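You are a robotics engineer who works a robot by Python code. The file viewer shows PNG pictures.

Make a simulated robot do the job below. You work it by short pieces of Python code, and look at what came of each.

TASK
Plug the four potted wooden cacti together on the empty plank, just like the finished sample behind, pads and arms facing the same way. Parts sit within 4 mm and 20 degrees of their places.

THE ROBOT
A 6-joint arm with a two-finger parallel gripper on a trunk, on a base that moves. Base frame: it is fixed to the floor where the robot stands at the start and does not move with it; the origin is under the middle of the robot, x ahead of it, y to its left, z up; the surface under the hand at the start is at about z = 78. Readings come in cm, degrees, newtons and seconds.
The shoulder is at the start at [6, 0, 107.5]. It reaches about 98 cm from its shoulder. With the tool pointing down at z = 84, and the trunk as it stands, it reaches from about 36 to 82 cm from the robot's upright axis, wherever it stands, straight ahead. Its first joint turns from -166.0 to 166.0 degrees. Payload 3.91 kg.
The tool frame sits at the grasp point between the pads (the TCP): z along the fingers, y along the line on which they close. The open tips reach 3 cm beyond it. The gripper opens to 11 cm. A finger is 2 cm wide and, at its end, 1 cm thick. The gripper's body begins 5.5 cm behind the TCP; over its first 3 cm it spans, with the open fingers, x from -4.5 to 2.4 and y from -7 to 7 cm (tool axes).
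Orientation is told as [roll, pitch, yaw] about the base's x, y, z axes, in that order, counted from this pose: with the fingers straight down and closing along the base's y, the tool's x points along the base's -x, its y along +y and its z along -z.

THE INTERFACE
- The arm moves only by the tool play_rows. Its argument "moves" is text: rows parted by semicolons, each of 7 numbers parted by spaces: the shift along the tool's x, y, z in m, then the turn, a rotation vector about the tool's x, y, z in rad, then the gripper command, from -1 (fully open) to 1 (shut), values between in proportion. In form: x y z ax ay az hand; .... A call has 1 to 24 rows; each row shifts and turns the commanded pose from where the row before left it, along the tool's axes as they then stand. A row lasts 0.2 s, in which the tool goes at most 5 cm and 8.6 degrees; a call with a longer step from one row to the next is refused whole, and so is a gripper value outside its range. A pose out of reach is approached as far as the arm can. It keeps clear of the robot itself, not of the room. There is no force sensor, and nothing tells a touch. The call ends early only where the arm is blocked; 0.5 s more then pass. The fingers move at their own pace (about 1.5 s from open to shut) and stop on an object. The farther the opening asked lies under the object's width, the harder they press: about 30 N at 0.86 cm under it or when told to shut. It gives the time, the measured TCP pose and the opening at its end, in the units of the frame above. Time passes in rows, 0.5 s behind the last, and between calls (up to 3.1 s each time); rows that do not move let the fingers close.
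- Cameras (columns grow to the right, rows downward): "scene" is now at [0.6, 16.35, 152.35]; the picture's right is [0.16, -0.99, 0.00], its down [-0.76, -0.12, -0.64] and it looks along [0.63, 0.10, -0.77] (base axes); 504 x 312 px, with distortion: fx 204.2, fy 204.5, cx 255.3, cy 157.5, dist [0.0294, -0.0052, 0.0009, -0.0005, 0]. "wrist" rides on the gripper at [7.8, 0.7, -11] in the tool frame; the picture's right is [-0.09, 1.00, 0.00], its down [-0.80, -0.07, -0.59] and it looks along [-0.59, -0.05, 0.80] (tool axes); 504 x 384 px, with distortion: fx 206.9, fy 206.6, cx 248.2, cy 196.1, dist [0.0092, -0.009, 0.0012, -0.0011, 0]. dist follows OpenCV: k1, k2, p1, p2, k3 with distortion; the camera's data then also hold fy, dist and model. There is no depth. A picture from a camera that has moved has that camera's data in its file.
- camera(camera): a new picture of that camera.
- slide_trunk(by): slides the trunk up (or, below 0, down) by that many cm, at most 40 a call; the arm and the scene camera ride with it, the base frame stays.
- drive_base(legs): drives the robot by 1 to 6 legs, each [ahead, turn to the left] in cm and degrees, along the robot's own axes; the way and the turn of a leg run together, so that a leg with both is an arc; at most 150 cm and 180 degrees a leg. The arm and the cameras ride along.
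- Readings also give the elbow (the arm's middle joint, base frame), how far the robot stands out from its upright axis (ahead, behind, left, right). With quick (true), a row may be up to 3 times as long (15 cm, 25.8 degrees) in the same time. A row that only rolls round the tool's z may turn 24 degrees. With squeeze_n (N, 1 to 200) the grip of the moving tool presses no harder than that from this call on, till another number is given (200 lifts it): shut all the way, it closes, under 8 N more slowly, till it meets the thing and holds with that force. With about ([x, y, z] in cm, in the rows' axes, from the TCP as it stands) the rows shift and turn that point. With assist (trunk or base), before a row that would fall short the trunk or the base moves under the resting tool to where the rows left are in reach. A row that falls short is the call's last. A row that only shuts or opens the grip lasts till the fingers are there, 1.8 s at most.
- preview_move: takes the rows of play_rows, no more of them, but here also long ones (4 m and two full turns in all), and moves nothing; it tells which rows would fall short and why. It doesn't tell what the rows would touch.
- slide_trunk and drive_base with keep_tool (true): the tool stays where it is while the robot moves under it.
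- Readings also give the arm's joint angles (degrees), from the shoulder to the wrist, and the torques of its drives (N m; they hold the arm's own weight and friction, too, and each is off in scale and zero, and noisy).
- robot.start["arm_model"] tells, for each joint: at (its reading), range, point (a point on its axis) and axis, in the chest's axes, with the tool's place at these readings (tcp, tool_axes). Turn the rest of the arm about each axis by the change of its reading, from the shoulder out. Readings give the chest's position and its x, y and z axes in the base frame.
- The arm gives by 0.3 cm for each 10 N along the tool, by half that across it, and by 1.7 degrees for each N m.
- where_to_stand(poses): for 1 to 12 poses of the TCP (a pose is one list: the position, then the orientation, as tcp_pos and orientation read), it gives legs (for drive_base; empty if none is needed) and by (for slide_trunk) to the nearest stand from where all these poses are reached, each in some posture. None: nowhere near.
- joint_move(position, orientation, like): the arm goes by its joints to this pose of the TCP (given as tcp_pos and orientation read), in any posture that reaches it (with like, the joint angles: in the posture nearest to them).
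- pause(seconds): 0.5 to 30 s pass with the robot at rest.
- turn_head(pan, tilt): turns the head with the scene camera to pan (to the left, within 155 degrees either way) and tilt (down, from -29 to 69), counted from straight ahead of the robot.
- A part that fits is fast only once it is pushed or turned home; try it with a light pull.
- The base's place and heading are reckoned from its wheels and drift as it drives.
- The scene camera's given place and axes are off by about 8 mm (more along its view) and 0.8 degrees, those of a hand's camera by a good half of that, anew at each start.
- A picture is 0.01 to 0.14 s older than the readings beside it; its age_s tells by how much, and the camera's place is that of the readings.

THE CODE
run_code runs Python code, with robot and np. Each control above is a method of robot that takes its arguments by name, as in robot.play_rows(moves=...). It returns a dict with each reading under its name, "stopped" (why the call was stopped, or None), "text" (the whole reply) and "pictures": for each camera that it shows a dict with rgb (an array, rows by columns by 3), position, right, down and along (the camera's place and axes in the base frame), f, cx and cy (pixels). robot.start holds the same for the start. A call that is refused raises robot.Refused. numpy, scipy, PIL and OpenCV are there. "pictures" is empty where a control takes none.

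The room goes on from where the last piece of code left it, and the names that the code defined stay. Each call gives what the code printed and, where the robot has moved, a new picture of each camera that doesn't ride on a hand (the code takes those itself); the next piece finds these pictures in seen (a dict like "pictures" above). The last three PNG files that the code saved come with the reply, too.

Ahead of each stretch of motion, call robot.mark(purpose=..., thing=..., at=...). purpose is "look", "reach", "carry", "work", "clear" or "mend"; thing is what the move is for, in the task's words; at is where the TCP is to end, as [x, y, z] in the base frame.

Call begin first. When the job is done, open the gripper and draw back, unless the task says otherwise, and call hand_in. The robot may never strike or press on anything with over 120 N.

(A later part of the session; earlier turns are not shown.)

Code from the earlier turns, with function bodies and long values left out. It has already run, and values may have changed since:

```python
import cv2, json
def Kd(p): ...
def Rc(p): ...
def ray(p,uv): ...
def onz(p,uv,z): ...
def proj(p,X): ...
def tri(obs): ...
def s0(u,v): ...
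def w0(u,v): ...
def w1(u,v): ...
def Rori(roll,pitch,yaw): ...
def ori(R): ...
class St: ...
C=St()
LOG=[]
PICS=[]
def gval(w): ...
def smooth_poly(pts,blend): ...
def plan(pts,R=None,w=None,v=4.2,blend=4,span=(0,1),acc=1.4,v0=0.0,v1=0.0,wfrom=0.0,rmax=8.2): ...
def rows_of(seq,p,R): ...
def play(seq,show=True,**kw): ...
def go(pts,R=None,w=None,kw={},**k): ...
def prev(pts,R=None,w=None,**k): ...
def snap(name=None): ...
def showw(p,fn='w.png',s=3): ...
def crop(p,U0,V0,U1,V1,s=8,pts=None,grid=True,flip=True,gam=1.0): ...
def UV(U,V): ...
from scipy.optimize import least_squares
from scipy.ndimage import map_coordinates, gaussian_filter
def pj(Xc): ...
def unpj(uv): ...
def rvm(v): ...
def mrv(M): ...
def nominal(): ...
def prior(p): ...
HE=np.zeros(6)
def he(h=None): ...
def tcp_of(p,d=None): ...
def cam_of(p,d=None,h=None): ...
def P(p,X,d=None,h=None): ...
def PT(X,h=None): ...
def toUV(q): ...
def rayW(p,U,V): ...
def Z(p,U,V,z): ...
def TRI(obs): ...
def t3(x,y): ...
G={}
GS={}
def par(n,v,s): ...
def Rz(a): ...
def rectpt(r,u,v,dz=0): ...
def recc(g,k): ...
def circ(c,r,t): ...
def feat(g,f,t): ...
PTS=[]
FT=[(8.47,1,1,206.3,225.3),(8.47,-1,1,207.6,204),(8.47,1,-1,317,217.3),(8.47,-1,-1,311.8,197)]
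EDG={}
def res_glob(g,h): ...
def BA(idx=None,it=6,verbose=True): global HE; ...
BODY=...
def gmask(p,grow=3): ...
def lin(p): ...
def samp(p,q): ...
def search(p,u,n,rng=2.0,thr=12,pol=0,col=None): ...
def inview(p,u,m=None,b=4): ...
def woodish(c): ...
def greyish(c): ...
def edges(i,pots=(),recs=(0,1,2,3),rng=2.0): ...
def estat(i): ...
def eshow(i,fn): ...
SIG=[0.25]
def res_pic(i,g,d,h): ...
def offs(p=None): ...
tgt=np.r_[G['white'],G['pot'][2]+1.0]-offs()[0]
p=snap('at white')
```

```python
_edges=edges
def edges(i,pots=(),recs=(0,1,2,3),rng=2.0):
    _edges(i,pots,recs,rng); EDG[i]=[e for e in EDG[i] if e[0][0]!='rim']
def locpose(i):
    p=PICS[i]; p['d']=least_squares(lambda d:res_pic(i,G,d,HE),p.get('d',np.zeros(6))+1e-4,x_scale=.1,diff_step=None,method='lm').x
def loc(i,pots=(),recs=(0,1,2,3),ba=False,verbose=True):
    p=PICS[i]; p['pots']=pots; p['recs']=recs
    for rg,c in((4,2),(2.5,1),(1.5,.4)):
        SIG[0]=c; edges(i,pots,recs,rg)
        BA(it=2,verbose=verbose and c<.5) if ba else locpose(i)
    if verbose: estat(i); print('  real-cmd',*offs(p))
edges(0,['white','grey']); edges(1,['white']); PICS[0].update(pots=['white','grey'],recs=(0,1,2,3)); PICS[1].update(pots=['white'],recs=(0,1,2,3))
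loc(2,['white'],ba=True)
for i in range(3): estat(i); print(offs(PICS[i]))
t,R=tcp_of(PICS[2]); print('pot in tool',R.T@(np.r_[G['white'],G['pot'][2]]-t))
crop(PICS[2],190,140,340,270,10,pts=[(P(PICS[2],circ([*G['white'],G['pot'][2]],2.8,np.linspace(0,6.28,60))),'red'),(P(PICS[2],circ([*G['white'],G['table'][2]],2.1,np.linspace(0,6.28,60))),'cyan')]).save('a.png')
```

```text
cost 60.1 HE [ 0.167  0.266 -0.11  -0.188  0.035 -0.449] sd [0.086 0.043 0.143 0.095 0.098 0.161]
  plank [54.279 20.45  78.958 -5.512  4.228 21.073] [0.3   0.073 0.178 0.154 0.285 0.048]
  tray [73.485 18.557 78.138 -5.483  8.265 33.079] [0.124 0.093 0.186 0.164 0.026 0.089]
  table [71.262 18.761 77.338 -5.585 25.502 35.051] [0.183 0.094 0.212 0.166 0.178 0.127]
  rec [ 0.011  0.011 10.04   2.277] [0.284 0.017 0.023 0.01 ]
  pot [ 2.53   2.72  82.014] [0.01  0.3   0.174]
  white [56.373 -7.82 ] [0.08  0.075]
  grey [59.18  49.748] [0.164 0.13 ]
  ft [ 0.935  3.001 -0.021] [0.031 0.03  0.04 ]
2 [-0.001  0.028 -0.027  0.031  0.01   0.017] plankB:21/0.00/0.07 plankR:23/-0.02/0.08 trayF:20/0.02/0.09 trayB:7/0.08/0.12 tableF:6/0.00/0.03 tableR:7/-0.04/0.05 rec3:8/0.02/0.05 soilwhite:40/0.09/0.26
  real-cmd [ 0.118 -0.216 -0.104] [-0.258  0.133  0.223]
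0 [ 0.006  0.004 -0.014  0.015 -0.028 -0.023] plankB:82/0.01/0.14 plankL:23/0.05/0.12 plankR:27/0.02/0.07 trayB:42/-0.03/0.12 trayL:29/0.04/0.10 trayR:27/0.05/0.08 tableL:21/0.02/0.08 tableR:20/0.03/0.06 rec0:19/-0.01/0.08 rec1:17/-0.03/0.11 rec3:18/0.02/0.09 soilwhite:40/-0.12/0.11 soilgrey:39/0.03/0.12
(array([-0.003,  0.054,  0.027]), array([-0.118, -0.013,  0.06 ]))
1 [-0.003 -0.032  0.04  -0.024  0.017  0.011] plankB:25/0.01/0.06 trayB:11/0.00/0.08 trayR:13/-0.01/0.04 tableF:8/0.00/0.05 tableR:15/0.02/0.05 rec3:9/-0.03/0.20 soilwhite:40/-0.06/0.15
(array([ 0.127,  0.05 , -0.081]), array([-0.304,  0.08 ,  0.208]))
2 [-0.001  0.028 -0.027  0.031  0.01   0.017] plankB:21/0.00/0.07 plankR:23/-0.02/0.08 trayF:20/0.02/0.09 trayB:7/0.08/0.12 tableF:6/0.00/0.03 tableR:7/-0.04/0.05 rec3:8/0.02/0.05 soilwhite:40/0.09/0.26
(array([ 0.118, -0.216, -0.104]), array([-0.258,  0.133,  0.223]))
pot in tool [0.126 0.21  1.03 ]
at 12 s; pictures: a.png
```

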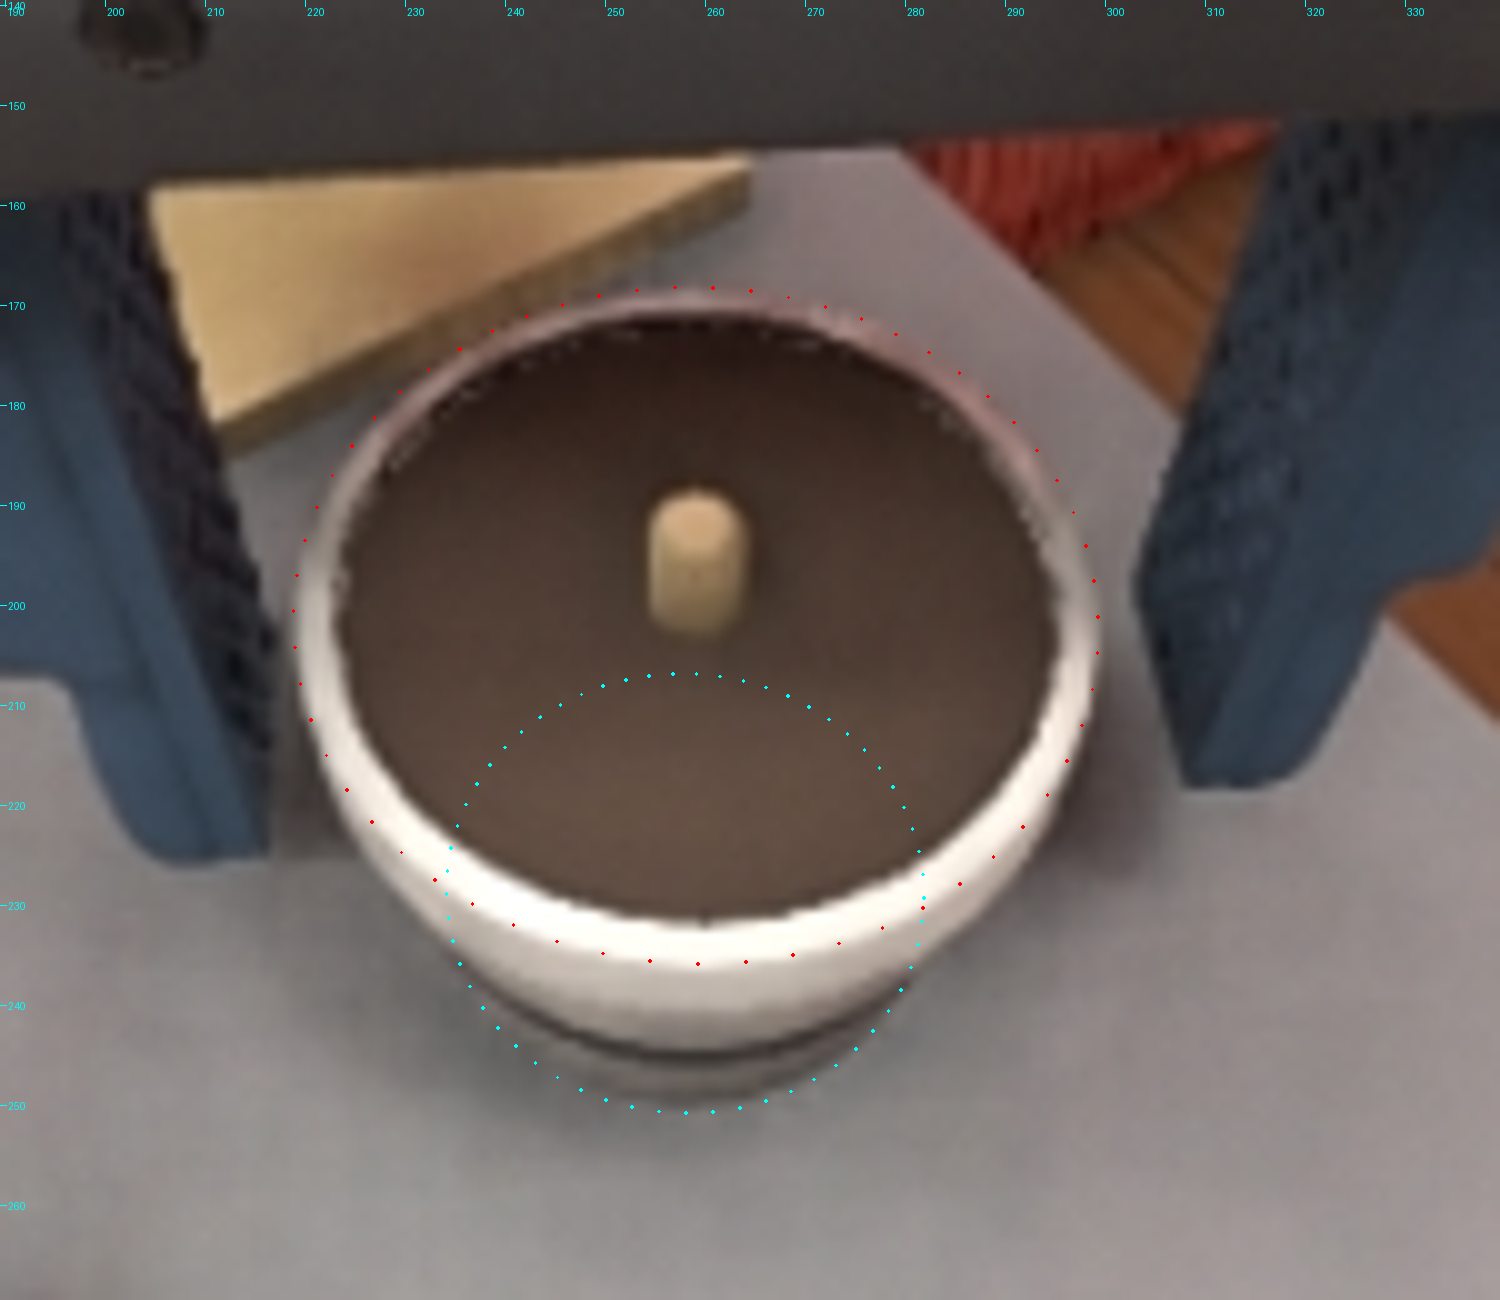

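```python
def grip(w,n=None,**k):
    kw={} if n is None else dict(squeeze_n=n)
    return play([(C.p.copy(),C.R.copy(),gval(w))],**kw)
grip(0,25)
p=snap('white gripped')
c=recc(G,2); print(c)
tg=np.r_[c[:2],C.p[2]+2.6]
robot.mark(purpose='carry',thing='white pot',at=[c[0],c[1],84.3])
go([C.p+[0,0,4.5],np.r_[c[:2],C.p[2]+4.8],tg],Rori(0,0,-8),blend=3,span=(0.15,0.9))
p=snap('white over rec'); showw(p)
for l in LOG: print(l[3]['joint angles'])
```

```text
t 13.0 cmd [56.241 -7.844 83.15 ] [  0.   0. -35.] | err [ 0.179 -0.136 -0.01 ] [-0.4  0.   0.2] open 5.44 tq [-0.3, -13.17, 0.16, -2.77, -0.06, -0.07, 0.14] chz 107.55
pic 3 white gripped
[53.808 15.463 78.958]
t 15.5 cmd [53.808 15.463 85.75 ] [ 0.  0. -8.] | err [-0.018 -0.293 -0.04 ] [ 0.   0.2 -0.2] open 5.44 tq [0.46, -10.02, -0.27, -1.76, 0.04, 0.02, 0.06] chz 107.55
pic 4 white over rec
[36.5, 29.4, 0.0, 117.9, -0.6, 32.6, -3.9]
[36.8, 39.1, 0.0, 117.7, -0.9, 23.1, -3.9]
[36.9, 39.1, 0.0, 117.8, -0.9, 23.1, -3.9]
[8.2, 27.1, 0.0, 139.8, 0.2, 13.3, -2.9]
at 15 s; pictures: scene, w.png
```

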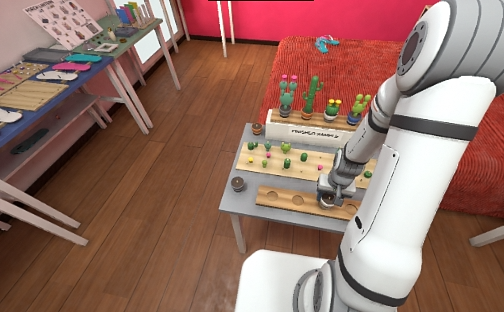

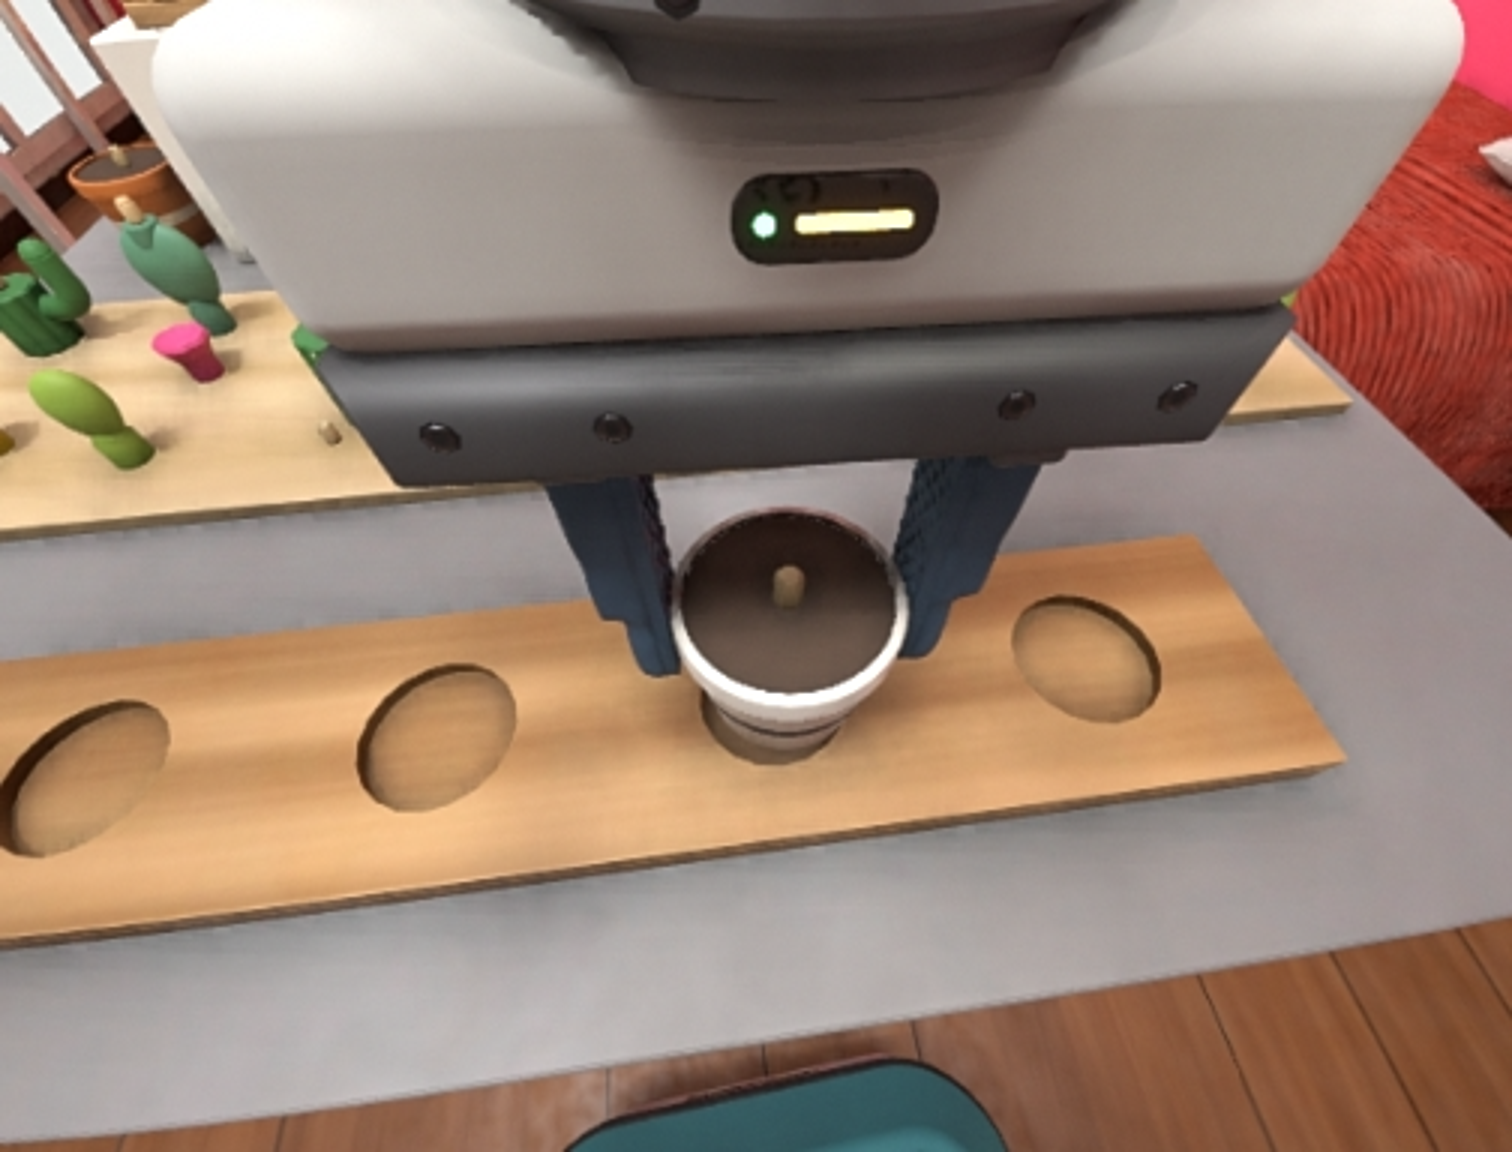

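```python
def hullmask(uv):
    m=np.zeros((384,504),np.uint8); cv2.fillConvexPoly(m,cv2.convexHull(np.round(uv).astype(np.int32)),1); return m
TT=np.linspace(0,2*np.pi,48,endpoint=False)
def fit_soil(p,c0,pol=0,tilt=False):
    # soil circle (world frame of this picture), known radius
    x=np.r_[c0,0,0.]; m=gmask(p|{'xm':np.zeros((384,504),np.uint8)},0)
    def pts(x,t): return x[:3]+circ([0,0,0],G['pot'][0],t)@rvm([x[3],x[4],0]).T
    for rg in(3,2,1.2):
        u=P(p,pts(x,TT)); tg=P(p,pts(x,TT+1e-3))-u; tg/=np.linalg.norm(tg,axis=1)[:,None]; n=np.c_[tg[:,1],-tg[:,0]]; n*=np.sign(np.sum((u-u.mean(0))*n,1))[:,None]
        q,ok,ci,co=search(p,u,n,rg,pol=pol) if np.isscalar(pol) else search(p,u,n,rg,col=pol); ok&=inview(p,u,m)
        f=lambda x:np.r_[np.sum((P(p,pts(x,TT[ok]))-q[ok])*n[ok],1)/0.3,x[3:]/(5 if tilt else 0.01),(x[2]-c0[2])/0.05]
        x=least_squares(f,x,loss='soft_l1').x
    print('soil',x,'n',ok.sum(),'rms',np.std(f(x)[:-3])*.3); return x
def potmask(p,c):
    return hullmask(P(p,np.r_[circ(c,2.85,TT),circ(np.array(c)-[0,0,4.7],2.1,TT)]))
p=PICS[3]; p['xm']=potmask(p,[*G['white'],82]); loc(3,[])
x=fit_soil(p,[*G['white'],G['pot'][2]],-1,True); t,R=tcp_of(p); inh=R.T@(x[:3]-t); print('in tool',inh)
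p=PICS[4]; t,R=tcp_of(p); p['xm']=potmask(p,t+R@inh); loc(4,[],ba=True)
t,R=tcp_of(p); x=fit_soil(p,t+R@inh,-1,True); print('in tool',R.T@(x[:3]-t),'recess',recc(G,2))
eshow(4,'a.png')
for U,V in[(120,225),(372,201)]: pass
```

```text
3 [-0.02  -0.04  -0.075 -0.025 -0.058  0.016] plankB:21/0.05/0.07 plankR:23/-0.00/0.07 trayF:19/0.01/0.06 trayB:7/0.01/0.05 tableF:6/0.01/0.04 tableR:6/0.00/0.04 rec3:8/-0.03/0.10
  real-cmd [ 0.035 -0.219 -0.087] [-0.312  0.141  0.209]
soil [56.186 -8.038 82.062 -0.126  0.127] n 40 rms 0.13570274598877116
in tool [ 0.091 -0.025  1.001]
cost 90.3 HE [ 0.186  0.259 -0.136 -0.227  0.028 -0.447] sd [0.078 0.034 0.135 0.062 0.068 0.124]
  plank [54.3   20.452 79.028 -5.546  4.208 21.048] [0.089 0.054 0.157 0.117 0.009 0.039]
  tray [73.476 18.561 78.202 -5.502  8.261 33.052] [0.109 0.077 0.158 0.121 0.02  0.067]
  table [71.278 18.77  77.384 -5.566 25.544 35.032] [0.171 0.077 0.158 0.119 0.147 0.071]
  rec [-0.001  0.003 10.024  2.266] [0.006 0.015 0.019 0.006]
  pot [ 2.529  2.72  82.075] [0.009 0.3   0.158]
  white [56.365 -7.79 ] [0.073 0.066]
  grey [59.193 49.725] [0.138 0.102]
  ft [ 0.937  3.002 -0.015] [0.031 0.03  0.038]
4 [-0.01   0.003 -0.016  0.07  -0.041  0.028] plankF:78/0.00/0.11 plankB:46/-0.02/0.19 plankR:30/0.05/0.18 trayF:4/0.01/0.12 trayB:8/0.03/0.11 trayR:6/0.01/0.05 tableF:49/0.02/0.18 tableL:3/-0.03/0.03 tableR:7/0.03/0.04 rec0:19/-0.04/0.15 rec1:22/-0.02/0.11 rec2:10/-0.10/0.13 rec3:24/0.03/0.07
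  real-cmd [-0.031 -0.299 -0.072] [ 0.168  0.177 -0.213]
soil [53.675 15.156 84.685  0.239  0.186] n 40 rms 0.1330870764652428
in tool [ 0.097 -0.025  0.993] recess [53.815 15.467 79.028]
at 15 s; pictures: a.png
```

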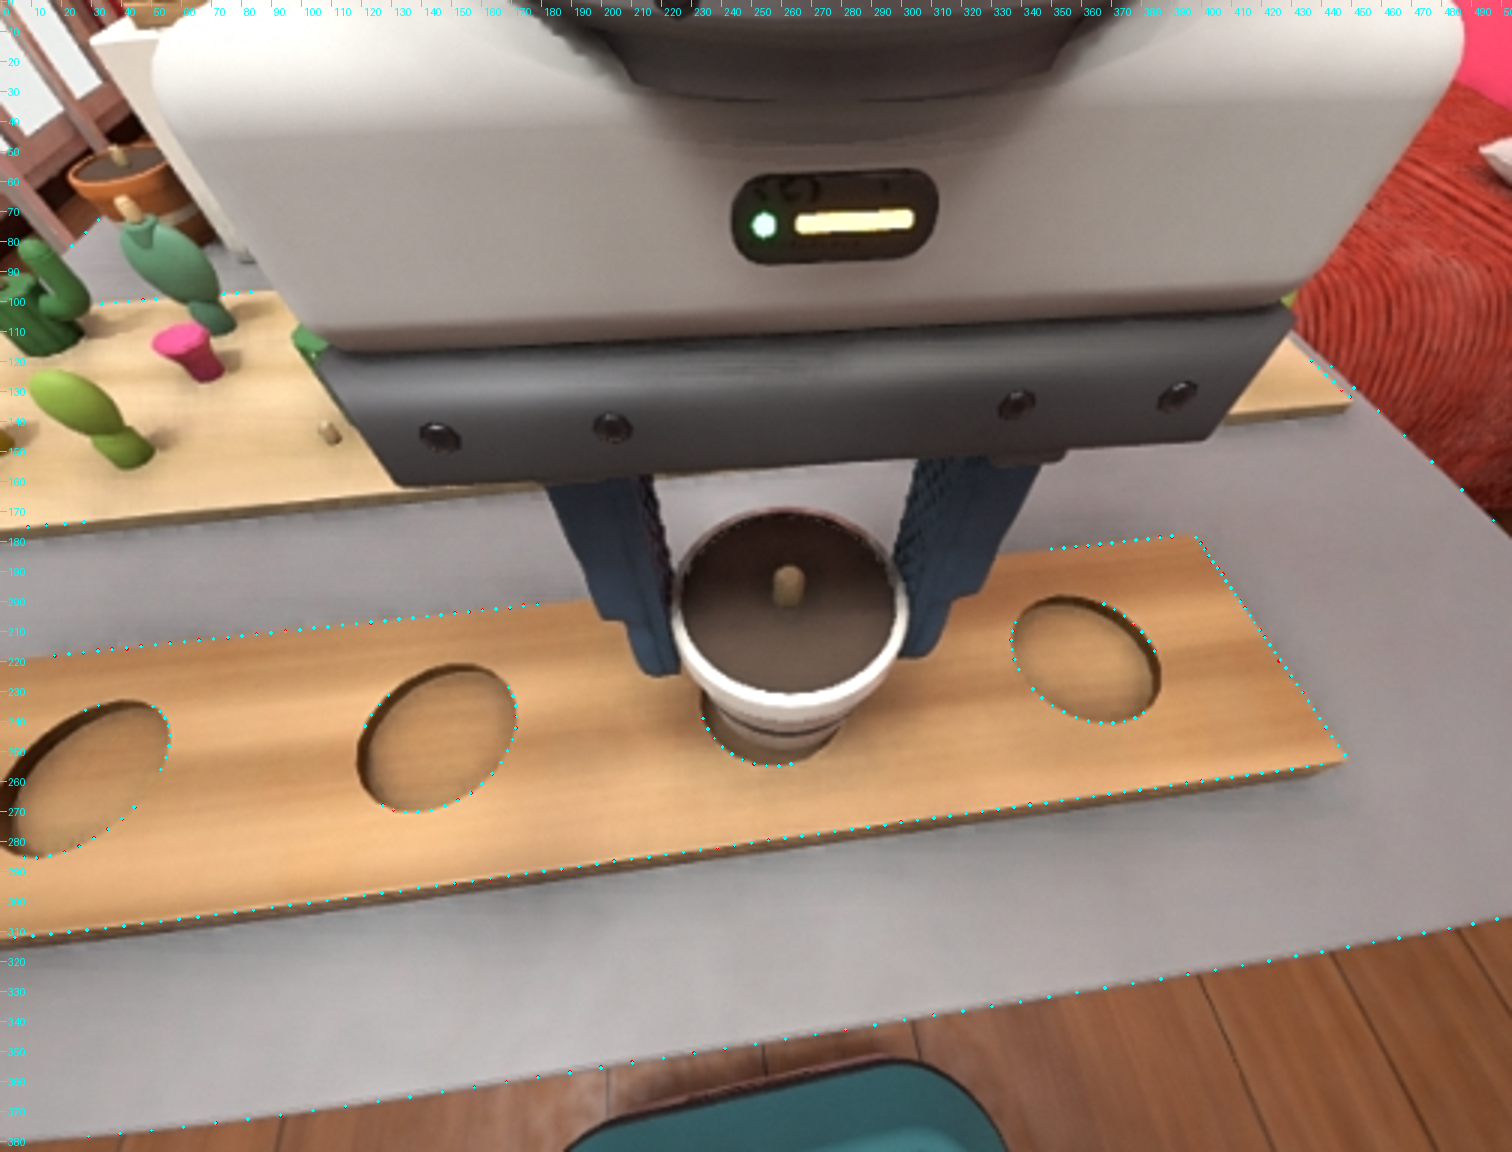

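```python
p=PICS[4]
for k,tt in((0,np.linspace(0.5,1.6,12)),(1,np.linspace(0.3,1.3,12)),(3,np.linspace(-1.4,-.5,12))):
    ds=np.arange(0,1.2,0.05); v=[samp(p,P(p,circ(recc(G,k)-[0,0,d],G['rec'][3],tt))).mean() for d in ds]
    print(k,ds[1:][np.argmax(np.diff(v))]-0.025)
d=np.r_[(recc(G,2)-x[:3])[:2],0]
p0=C.p.copy()
play([(p0+d*0.8+[0,0,-0.3],C.R,1),(p0+d+[0,0,-0.7],C.R,1),(p0+d+[0,0,-1.2],C.R,1),(p0+d+[0,0,-1.55],C.R,1),(p0+d+[0,0,-1.8],C.R,1)])
p=snap('white set'); t,R=tcp_of(p); p['xm']=potmask(p,t+R@inh); loc(5,[])
t,R=tcp_of(p); x=fit_soil(p,t+R@inh,-1,True); print('in tool',R.T@(x[:3]-t),'recess',recc(G,2))
crop(p,180,140,350,280,9).save('a.png')
```

```text
0 0.5750000000000001
1 0.5750000000000001
3 0.5750000000000001
t 16.8 cmd [53.949 15.773 83.95 ] [ 0.  0. -8.] | err [ 0.281 -0.103  0.22 ] [-0.3  0.  -0.3] open 5.44 tq [-1.88, -8.88, 0.2, -1.18, 0.51, -0.06, -0.01] chz 107.55
pic 5 white set
5 [-0.132 -0.062 -0.099  0.103  0.083  0.034] plankF:75/-0.02/0.12 plankB:46/-0.01/0.20 plankR:30/0.02/0.12 trayF:14/0.03/0.11 trayB:10/0.05/0.12 tableF:40/-0.04/0.22 tableL:3/-0.07/0.07 tableR:3/0.05/0.03 rec0:17/-0.08/0.12 rec1:23/-0.10/0.13 rec3:27/0.01/0.13
  real-cmd [ 0.087 -0.164  0.12 ] [-0.121  0.085 -0.262]
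soil [53.932 15.593 83.071 -0.126  0.021] n 40 rms 0.23717403965209333
in tool [ 0.098 -0.029  0.998] recess [53.815 15.467 79.028]
at 17 s; pictures: scene, a.png
```

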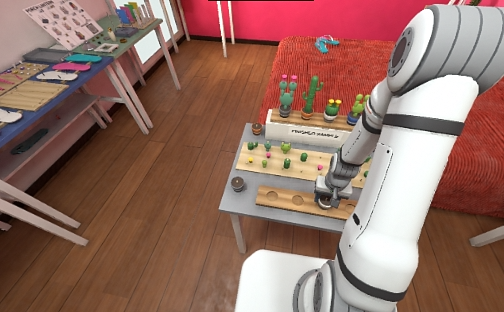

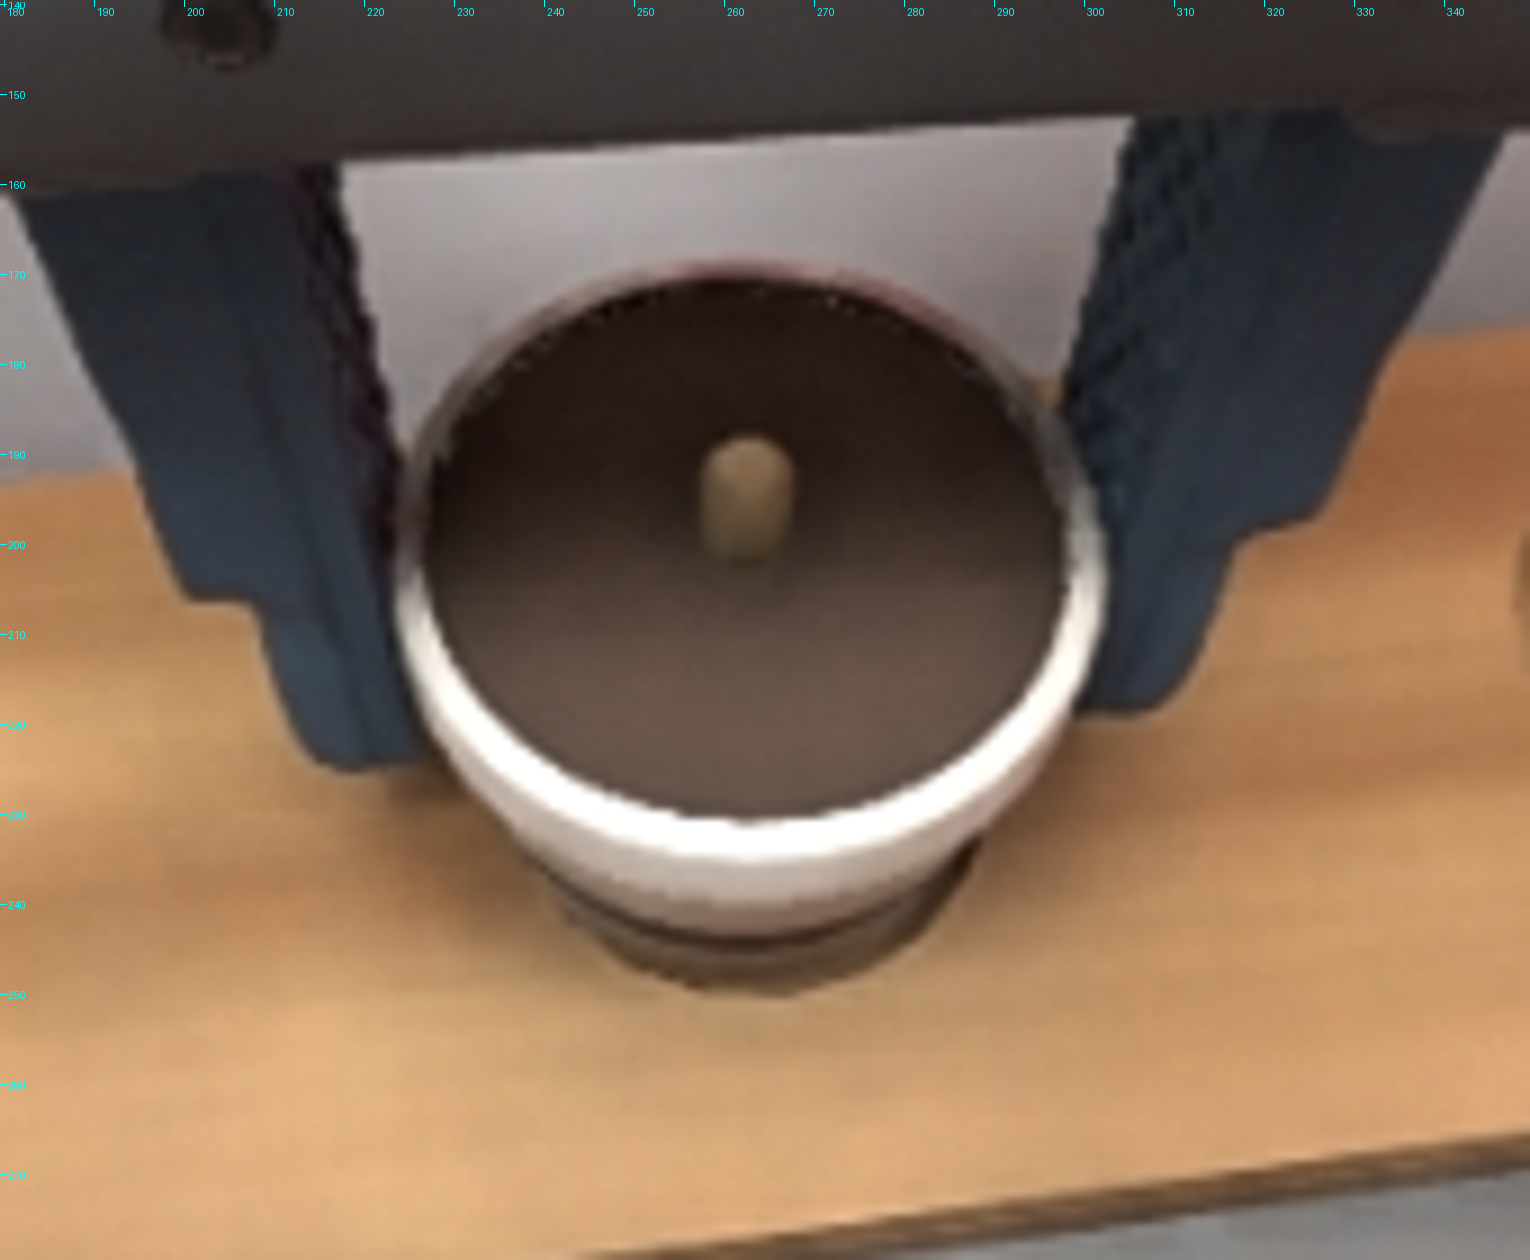

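```python
robot.mark(purpose='clear',thing='white pot',at=list(C.p+[0,0,5]))
grip(7.4)
robot.mark(purpose='reach',thing='grey pot',at=[59.2,49.7,83.1])
g=np.r_[G['grey'],0]
go([C.p+[0,0,8],g+[-0.8,-4,93],g+[0,0,88.5]],Rori(0,0,28),blend=5,span=(0.12,0.9))
p=snap('above grey'); showw(p)
loc(6,['grey'],ba=True)
```

```text
t 17.6 cmd [53.949 15.773 83.95 ] [ 0.  0. -8.] | err [ 0.081  0.137 -0.06 ] [-0.3  0.   0.2] open 7.44 tq [0.26, -10.78, 0.21, -1.8, 0.06, 0.03, 0.15] chz 107.54
t 20.7 cmd [59.193 49.725 88.5  ] [ 0.  0. 28.] | err [-0.143 -0.195 -0.38 ] [-0.3 -0.2 -0.1] open 7.44 tq [0.47, -13.21, 0.31, -3.63, -0.02, 0.01, 0.06] chz 107.55
pic 6 above grey
cost 140.9 HE [ 0.264  0.257 -0.272 -0.269  0.053 -0.463] sd [0.068 0.029 0.121 0.046 0.057 0.073]
  plank [54.25  20.515 79.172 -5.543  4.209 21.056] [0.069 0.035 0.143 0.064 0.007 0.031]
  tray [73.433 18.628 78.354 -5.507  8.266 33.056] [0.094 0.049 0.145 0.07  0.017 0.052]
  table [71.259 18.836 77.533 -5.558 25.577 35.038] [0.162 0.049 0.146 0.064 0.142 0.054]
  rec [-0.002  0.005 10.029  2.265] [0.005 0.006 0.015 0.004]
  pot [ 2.533  2.72  82.223] [0.007 0.3   0.143]
  white [56.315 -7.738] [0.069 0.06 ]
  grey [59.142 49.797] [0.09  0.055]
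  ft [0.946 3.003 0.016] [0.03  0.03  0.036]
6 [ 0.026 -0.041 -0.014 -0.002  0.04   0.027] plankB:26/0.05/0.16 plankL:30/0.00/0.09 trayF:3/-0.05/0.04 trayB:6/0.00/0.08 trayL:4/0.00/0.04 tableF:10/0.00/0.13 tableL:12/-0.01/0.08 rec0:22/0.01/0.08 soilgrey:40/0.10/0.28
  real-cmd [-0.069 -0.134 -0.327] [-0.14  -0.193 -0.152]
at 21 s; pictures: scene, w.png
```

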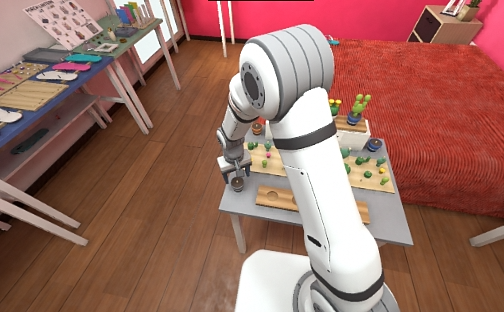

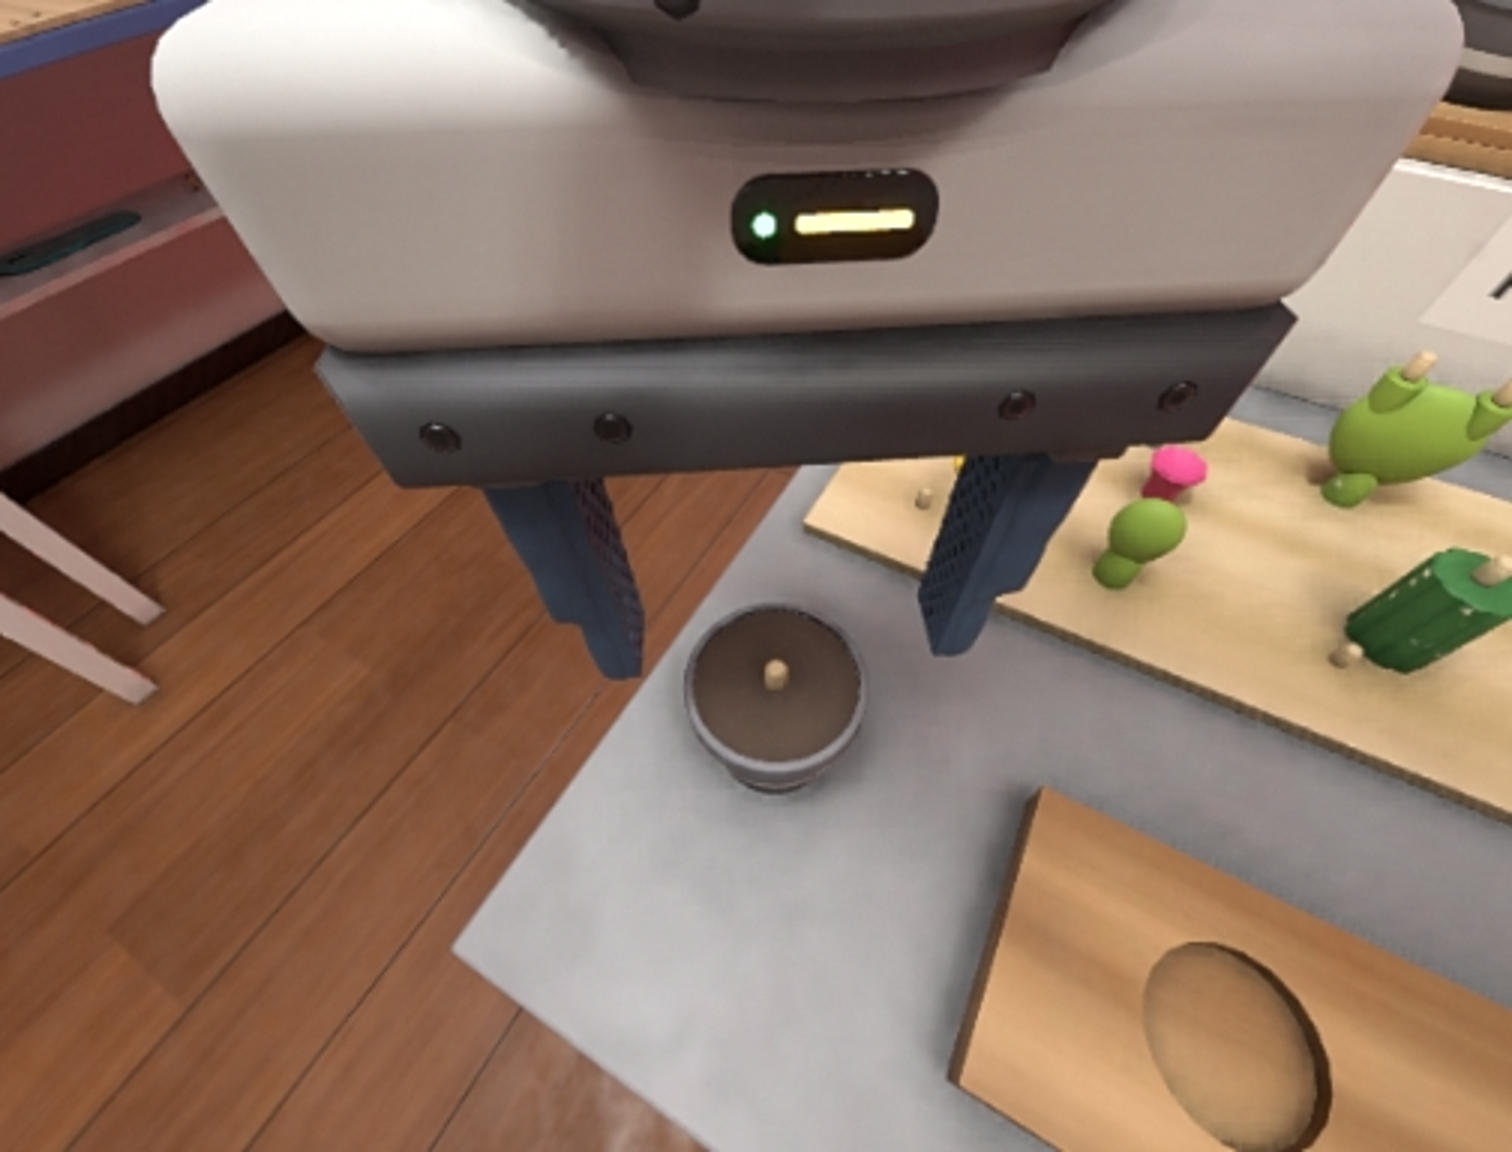

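```python
p=snap('again'); loc(7,['grey'])
r=robot.pause(seconds=0.6); C.last=r; print(r['time_s'],np.array(r['tcp_pos'])-C.p,r['orientation'],r['joint angles'],LOG[-1][3]['joint angles'])
p=snap('again2'); loc(8,['grey'])
for i in (6,7,8): print(PICS[i]['position'],PICS[i]['age_s'],cam_of(PICS[i])[0])
```

```text
pic 7 again
7 [ 0.027 -0.041 -0.014 -0.001  0.042  0.03 ] plankB:26/0.02/0.17 plankL:30/0.00/0.09 trayF:3/-0.04/0.04 trayB:6/0.01/0.08 trayL:4/0.02/0.05 tableF:10/-0.01/0.12 tableL:12/-0.02/0.08 rec0:22/0.02/0.07 soilgrey:40/0.10/0.28
  real-cmd [-0.068 -0.134 -0.327] [-0.139 -0.191 -0.15 ]
21.3 [-0.103 -0.145 -0.43 ] [-0.3, -0.2, 27.9] [-39.2, 33.8, 0.0, 115.6, -0.6, 30.5, 9.1] [-39.2, 33.8, 0.0, 115.7, -0.6, 30.5, 9.1]
pic 8 again2
8 [ 0.022 -0.049 -0.016  0.013  0.037  0.034] plankB:25/-0.00/0.14 plankL:30/-0.02/0.12 trayF:3/-0.06/0.04 trayB:6/0.01/0.05 trayL:4/0.02/0.05 tableF:10/0.02/0.14 tableL:12/-0.05/0.10 rec0:24/-0.01/0.09 soilgrey:40/0.09/0.25
  real-cmd [-0.039 -0.091 -0.38 ] [-0.126 -0.195 -0.139]
[51.73 46.84 99.22] 0.035 [51.364 46.798 99.415]
[51.73 46.84 99.22] 0.035 [51.365 46.797 99.416]
[51.76 46.89 99.17] 0.034 [51.394 46.836 99.362]
at 21 s; pictures: scene
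```

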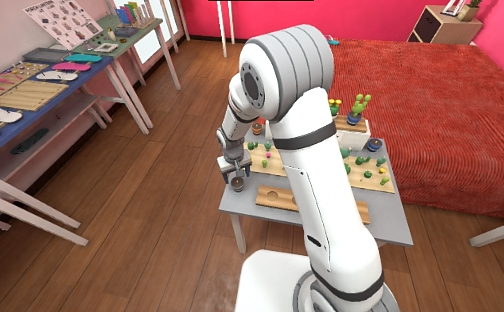

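```python
EDG.pop(7,None)
def dwell(seq,n=2): return list(seq)+[seq[-1]]*n
tgt=np.r_[G['grey'],G['pot'][2]+1.0]-offs()[0]
play(plan([tgt],None,6.8,acc=1.0))
p=snap('at grey'); loc(9,['grey'])
grip(0,25)
p=snap('grey gripped'); p['xm']=potmask(p,[*G['grey'],G['pot'][2]]); loc(10,[])
x=fit_soil(p,[*G['grey'],G['pot'][2]],-1,True); t,R=tcp_of(p); inh=R.T@(x[:3]-t); print('in tool',inh)
c=recc(G,0); Rn=Rori(0,0,15); tg=c+[0,0,4.69+1.0]-Rn@inh
robot.mark(purpose='carry',thing='grey pot',at=list(tg-[0,0,1.6]))
go([C.p+[0,0,4.5],np.r_[tg[:2],C.p[2]+4.8],tg],Rn,blend=3,span=(0.15,0.9))
p=snap('grey over rec'); t,R=tcp_of(p); p['xm']=potmask(p,t+R@inh); loc(11,[],recs=(0,1,3))
r=robot.pause(seconds=0.5); C.last=r; print(r['time_s'],np.array(r['tcp_pos'])-C.p,r['orientation'],r['joint angles'],LOG[-1][3]['joint angles'])
p=snap('grey over rec2'); t,R=tcp_of(p); p['xm']=potmask(p,t+R@inh); loc(12,[],recs=(0,1,3)); showw(p)
```

```text
t 22.8 cmd [59.181 49.887 83.602] [ 0.  0. 28.] | err [-0.041  0.003 -0.262] [-0.3 -0.2 -0.1] open 6.85 tq [-0.03, -13.85, 0.41, -2.97, -0.02, -0.05, 0.05] chz 107.54
pic 9 at grey
9 [ 0.036 -0.067 -0.104  0.007  0.05  -0.01 ] plankB:16/0.05/0.13 plankL:30/-0.03/0.11 trayF:16/-0.00/0.06 trayB:6/0.01/0.05 tableF:8/-0.01/0.08 tableL:7/0.05/0.08 rec0:18/0.02/0.09 soilgrey:33/0.10/0.16
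  real-cmd [ 0.046  0.008 -0.27 ] [-0.116 -0.182 -0.135]
t 23.8 cmd [59.181 49.887 83.602] [ 0.  0. 28.] | err [-0.021  0.003 -0.292] [-0.3 -0.2 -0.1] open 5.44 tq [0.5, -13.34, 0.51, -3.57, 0.05, 0.29, 0.02] chz 107.55
pic 10 grey gripped
10 [ 0.031 -0.063 -0.107 -0.     0.069  0.001] plankB:16/0.01/0.11 plankL:30/-0.00/0.12 trayF:17/0.01/0.07 trayB:6/-0.01/0.07 tableF:8/0.02/0.08 tableL:5/0.02/0.05 rec0:18/0.04/0.07
  real-cmd [ 0.065  0.012 -0.308] [-0.119 -0.153 -0.129]
soil [59.033 49.782 82.521  0.429 -1.763] n 37 rms 0.39922243916085737
in tool [ 0.244 -0.001  0.774]
t 25.9 cmd [55.938 35.557 85.636] [ 0.  0. 15.] | err [ 0.192  0.233 -0.136] [-0.4  0.1 -0. ] open 5.44 tq [0.04, -11.78, 0.65, -2.79, -0.01, 0.23, 0.16] chz 107.55
pic 11 grey over rec
11 [-0.016 -0.047 -0.037  0.041 -0.017  0.005] plankF:50/-0.01/0.09 plankB:25/0.08/0.13 plankL:14/0.02/0.07 trayF:20/0.01/0.09 trayB:10/-0.00/0.09 tableF:34/0.03/0.19 tableL:7/-0.02/0.04 rec0:14/-0.01/0.10 rec1:26/-0.03/0.13
  real-cmd [ 0.219  0.128 -0.189] [-0.319  0.021  0.011]
26.4 [ 0.202  0.233 -0.096] [-0.4, 0.1, 15.2] [-24.8, 30.2, 0.0, 132.3, -1.1, 17.6, 8.0] [-24.8, 30.2, 0.0, 132.4, -1.1, 17.6, 8.1]
pic 12 grey over rec2
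12 [-0.01  -0.04  -0.041  0.044 -0.015 -0.074] plankF:50/-0.01/0.08 plankB:25/0.02/0.10 plankL:13/0.00/0.08 trayF:20/0.01/0.10 trayB:9/0.01/0.11 tableF:34/0.07/0.17 tableL:7/-0.03/0.02 rec0:14/-0.03/0.06 rec1:25/-0.00/0.08
  real-cmd [ 0.235  0.144 -0.157] [-0.304  0.015  0.035]
at 26 s; pictures: scene, w.png
```

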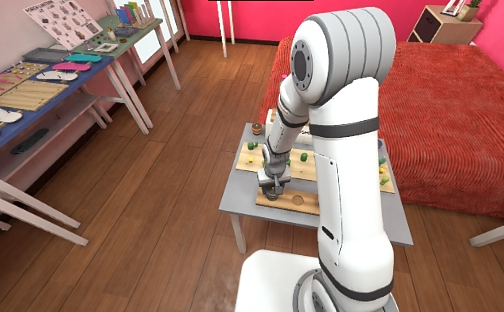

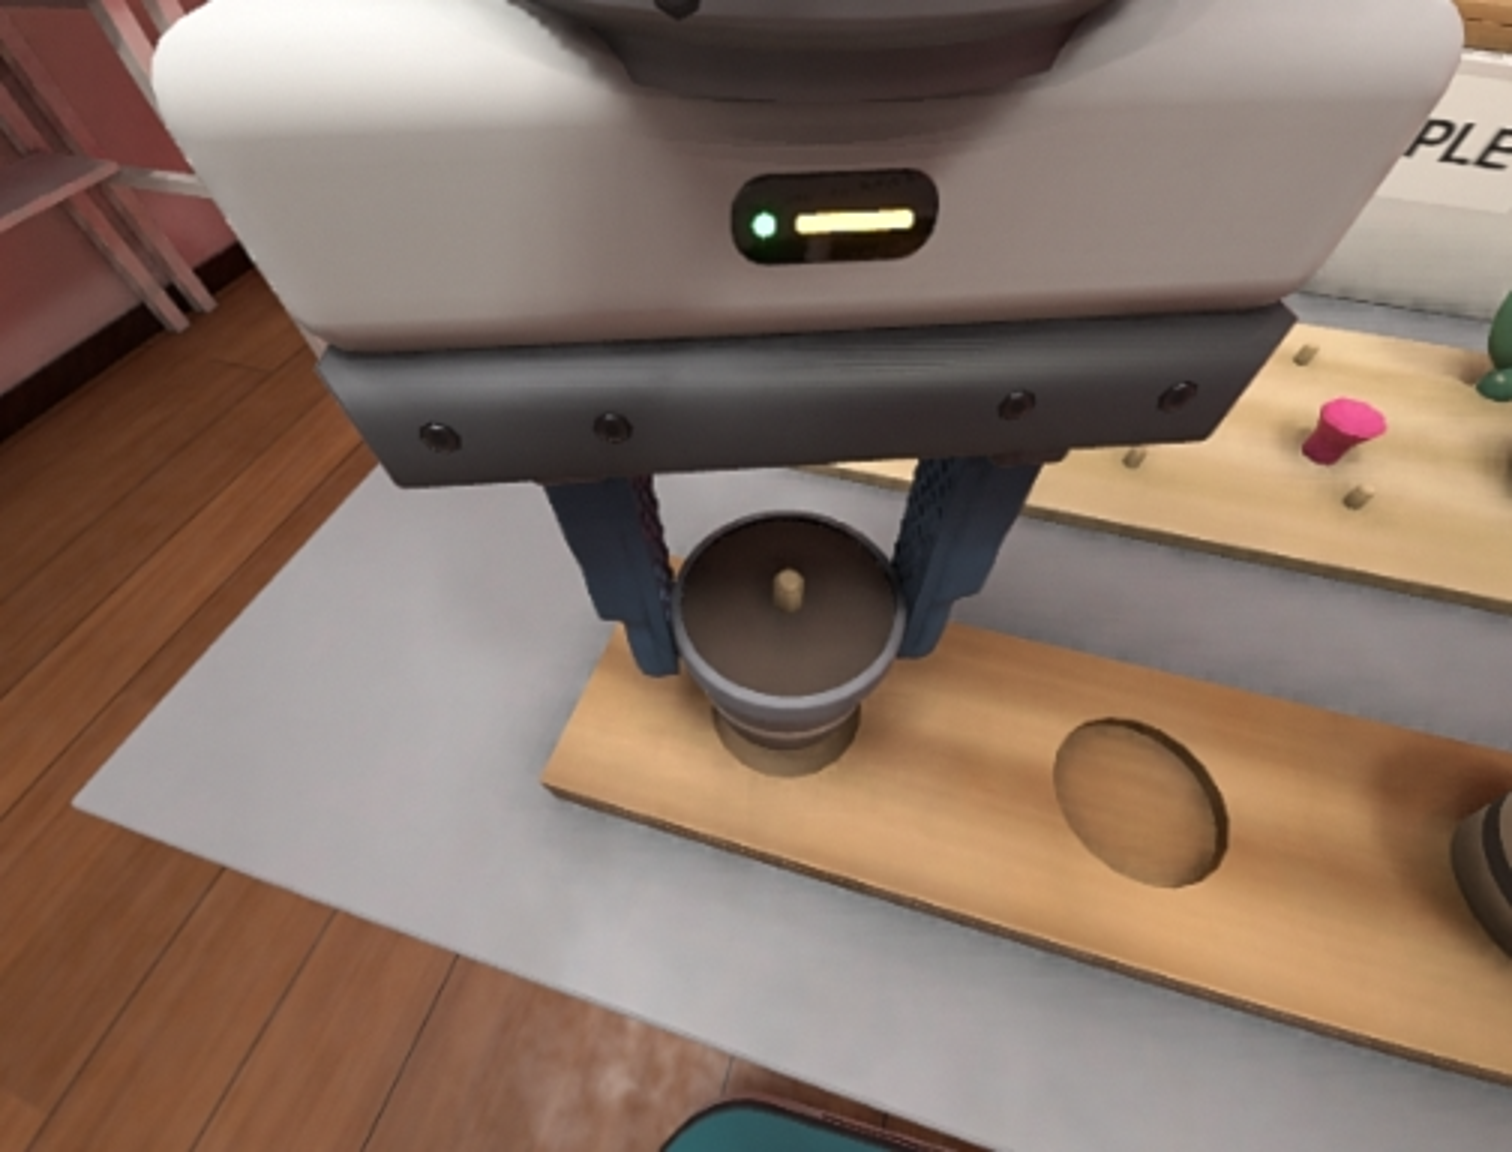

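```python
play([(C.p.copy(),C.R,1)]*3)
p=snap('grey over rec3'); t,R=tcp_of(p); p['xm']=potmask(p,t+R@inh); loc(13,[],recs=(0,1,3))
for i in (8,11,12): EDG.pop(i,None) if i!=11 else None
for l in LOG: print(l[0],l[3]['tcp_pos'],l[3]['joint angles'],l[3]['chest position'],l[3]['robot x, y, heading'])
crop(p,180,140,350,280,9).save('a.png')
```

```text
t 27.0 cmd [55.938 35.557 85.636] [ 0.  0. 15.] | err [ 0.202  0.243 -0.096] [-0.4  0.1  0.2] open 5.44 tq [0.28, -10.95, -0.4, -2.82, -0.04, 0.17, 0.1] chz 107.54
pic 13 grey over rec3
13 [-0.009 -0.044 -0.038  0.044 -0.017 -0.072] plankF:50/-0.03/0.08 plankB:26/0.03/0.13 plankL:14/-0.00/0.09 trayF:20/0.02/0.10 trayB:10/0.02/0.17 tableF:34/0.07/0.17 tableL:7/-0.02/0.02 rec0:14/-0.03/0.05 rec1:26/-0.03/0.12
  real-cmd [ 0.237  0.145 -0.155] [-0.305  0.012  0.038]
[56.3 -7.8 91. ] [56.45, -7.67, 90.9] [36.5, 29.4, 0.0, 117.9, -0.6, 32.6, -3.9] [14.85, 21.85, 107.54] [15.17, 22.14, -2.8]
[56.241 -7.844 83.15 ] [56.37, -8.07, 83.04] [36.8, 39.1, 0.0, 117.7, -0.9, 23.1, -3.9] [14.89, 21.83, 107.54] [15.17, 22.14, -2.8]
[56.241 -7.844 83.15 ] [56.42, -7.98, 83.14] [36.9, 39.1, 0.0, 117.8, -0.9, 23.1, -3.9] [14.87, 21.84, 107.55] [15.17, 22.14, -2.8]
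[53.808 15.463 85.75 ] [53.79, 15.17, 85.71] [8.2, 27.1, 0.0, 139.8, 0.2, 13.3, -2.9] [14.87, 21.85, 107.55] [15.17, 22.14, -2.8]
[53.949 15.773 83.95 ] [54.23, 15.67, 84.17] [7.1, 29.9, 0.0, 139.4, -1.5, 10.7, 0.0] [14.84, 21.79, 107.55] [15.17, 22.14, -2.8]
[53.949 15.773 83.95 ] [54.03, 15.91, 83.89] [6.8, 30.3, 0.0, 139.5, -1.8, 10.2, 0.1] [14.88, 21.85, 107.54] [15.17, 22.14, -2.8]
[59.193 49.725 88.5  ] [59.05, 49.53, 88.12] [-39.2, 33.8, 0.0, 115.7, -0.6, 30.5, 9.1] [14.86, 21.83, 107.55] [15.17, 22.14, -2.8]
[59.181 49.887 83.602] [59.14, 49.89, 83.34] [-39.4, 39.9, 0.0, 115.0, -0.7, 25.1, 9.4] [14.87, 21.85, 107.54] [15.17, 22.14, -2.8]
[59.181 49.887 83.602] [59.16, 49.89, 83.31] [-39.4, 39.9, 0.0, 114.9, -0.6, 25.1, 9.4] [14.87, 21.84, 107.55] [15.17, 22.14, -2.8]
[55.938 35.557 85.636] [56.13, 35.79, 85.5] [-24.8, 30.2, 0.0, 132.4, -1.1, 17.6, 8.1] [14.88, 21.86, 107.55] [15.17, 22.14, -2.8]
[55.938 35.557 85.636] [56.14, 35.8, 85.54] [-24.8, 30.2, 0.0, 132.3, -1.1, 17.7, 8.0] [14.87, 21.84, 107.54] [15.17, 22.14, -2.8]
at 27 s; pictures: scene, a.png
```

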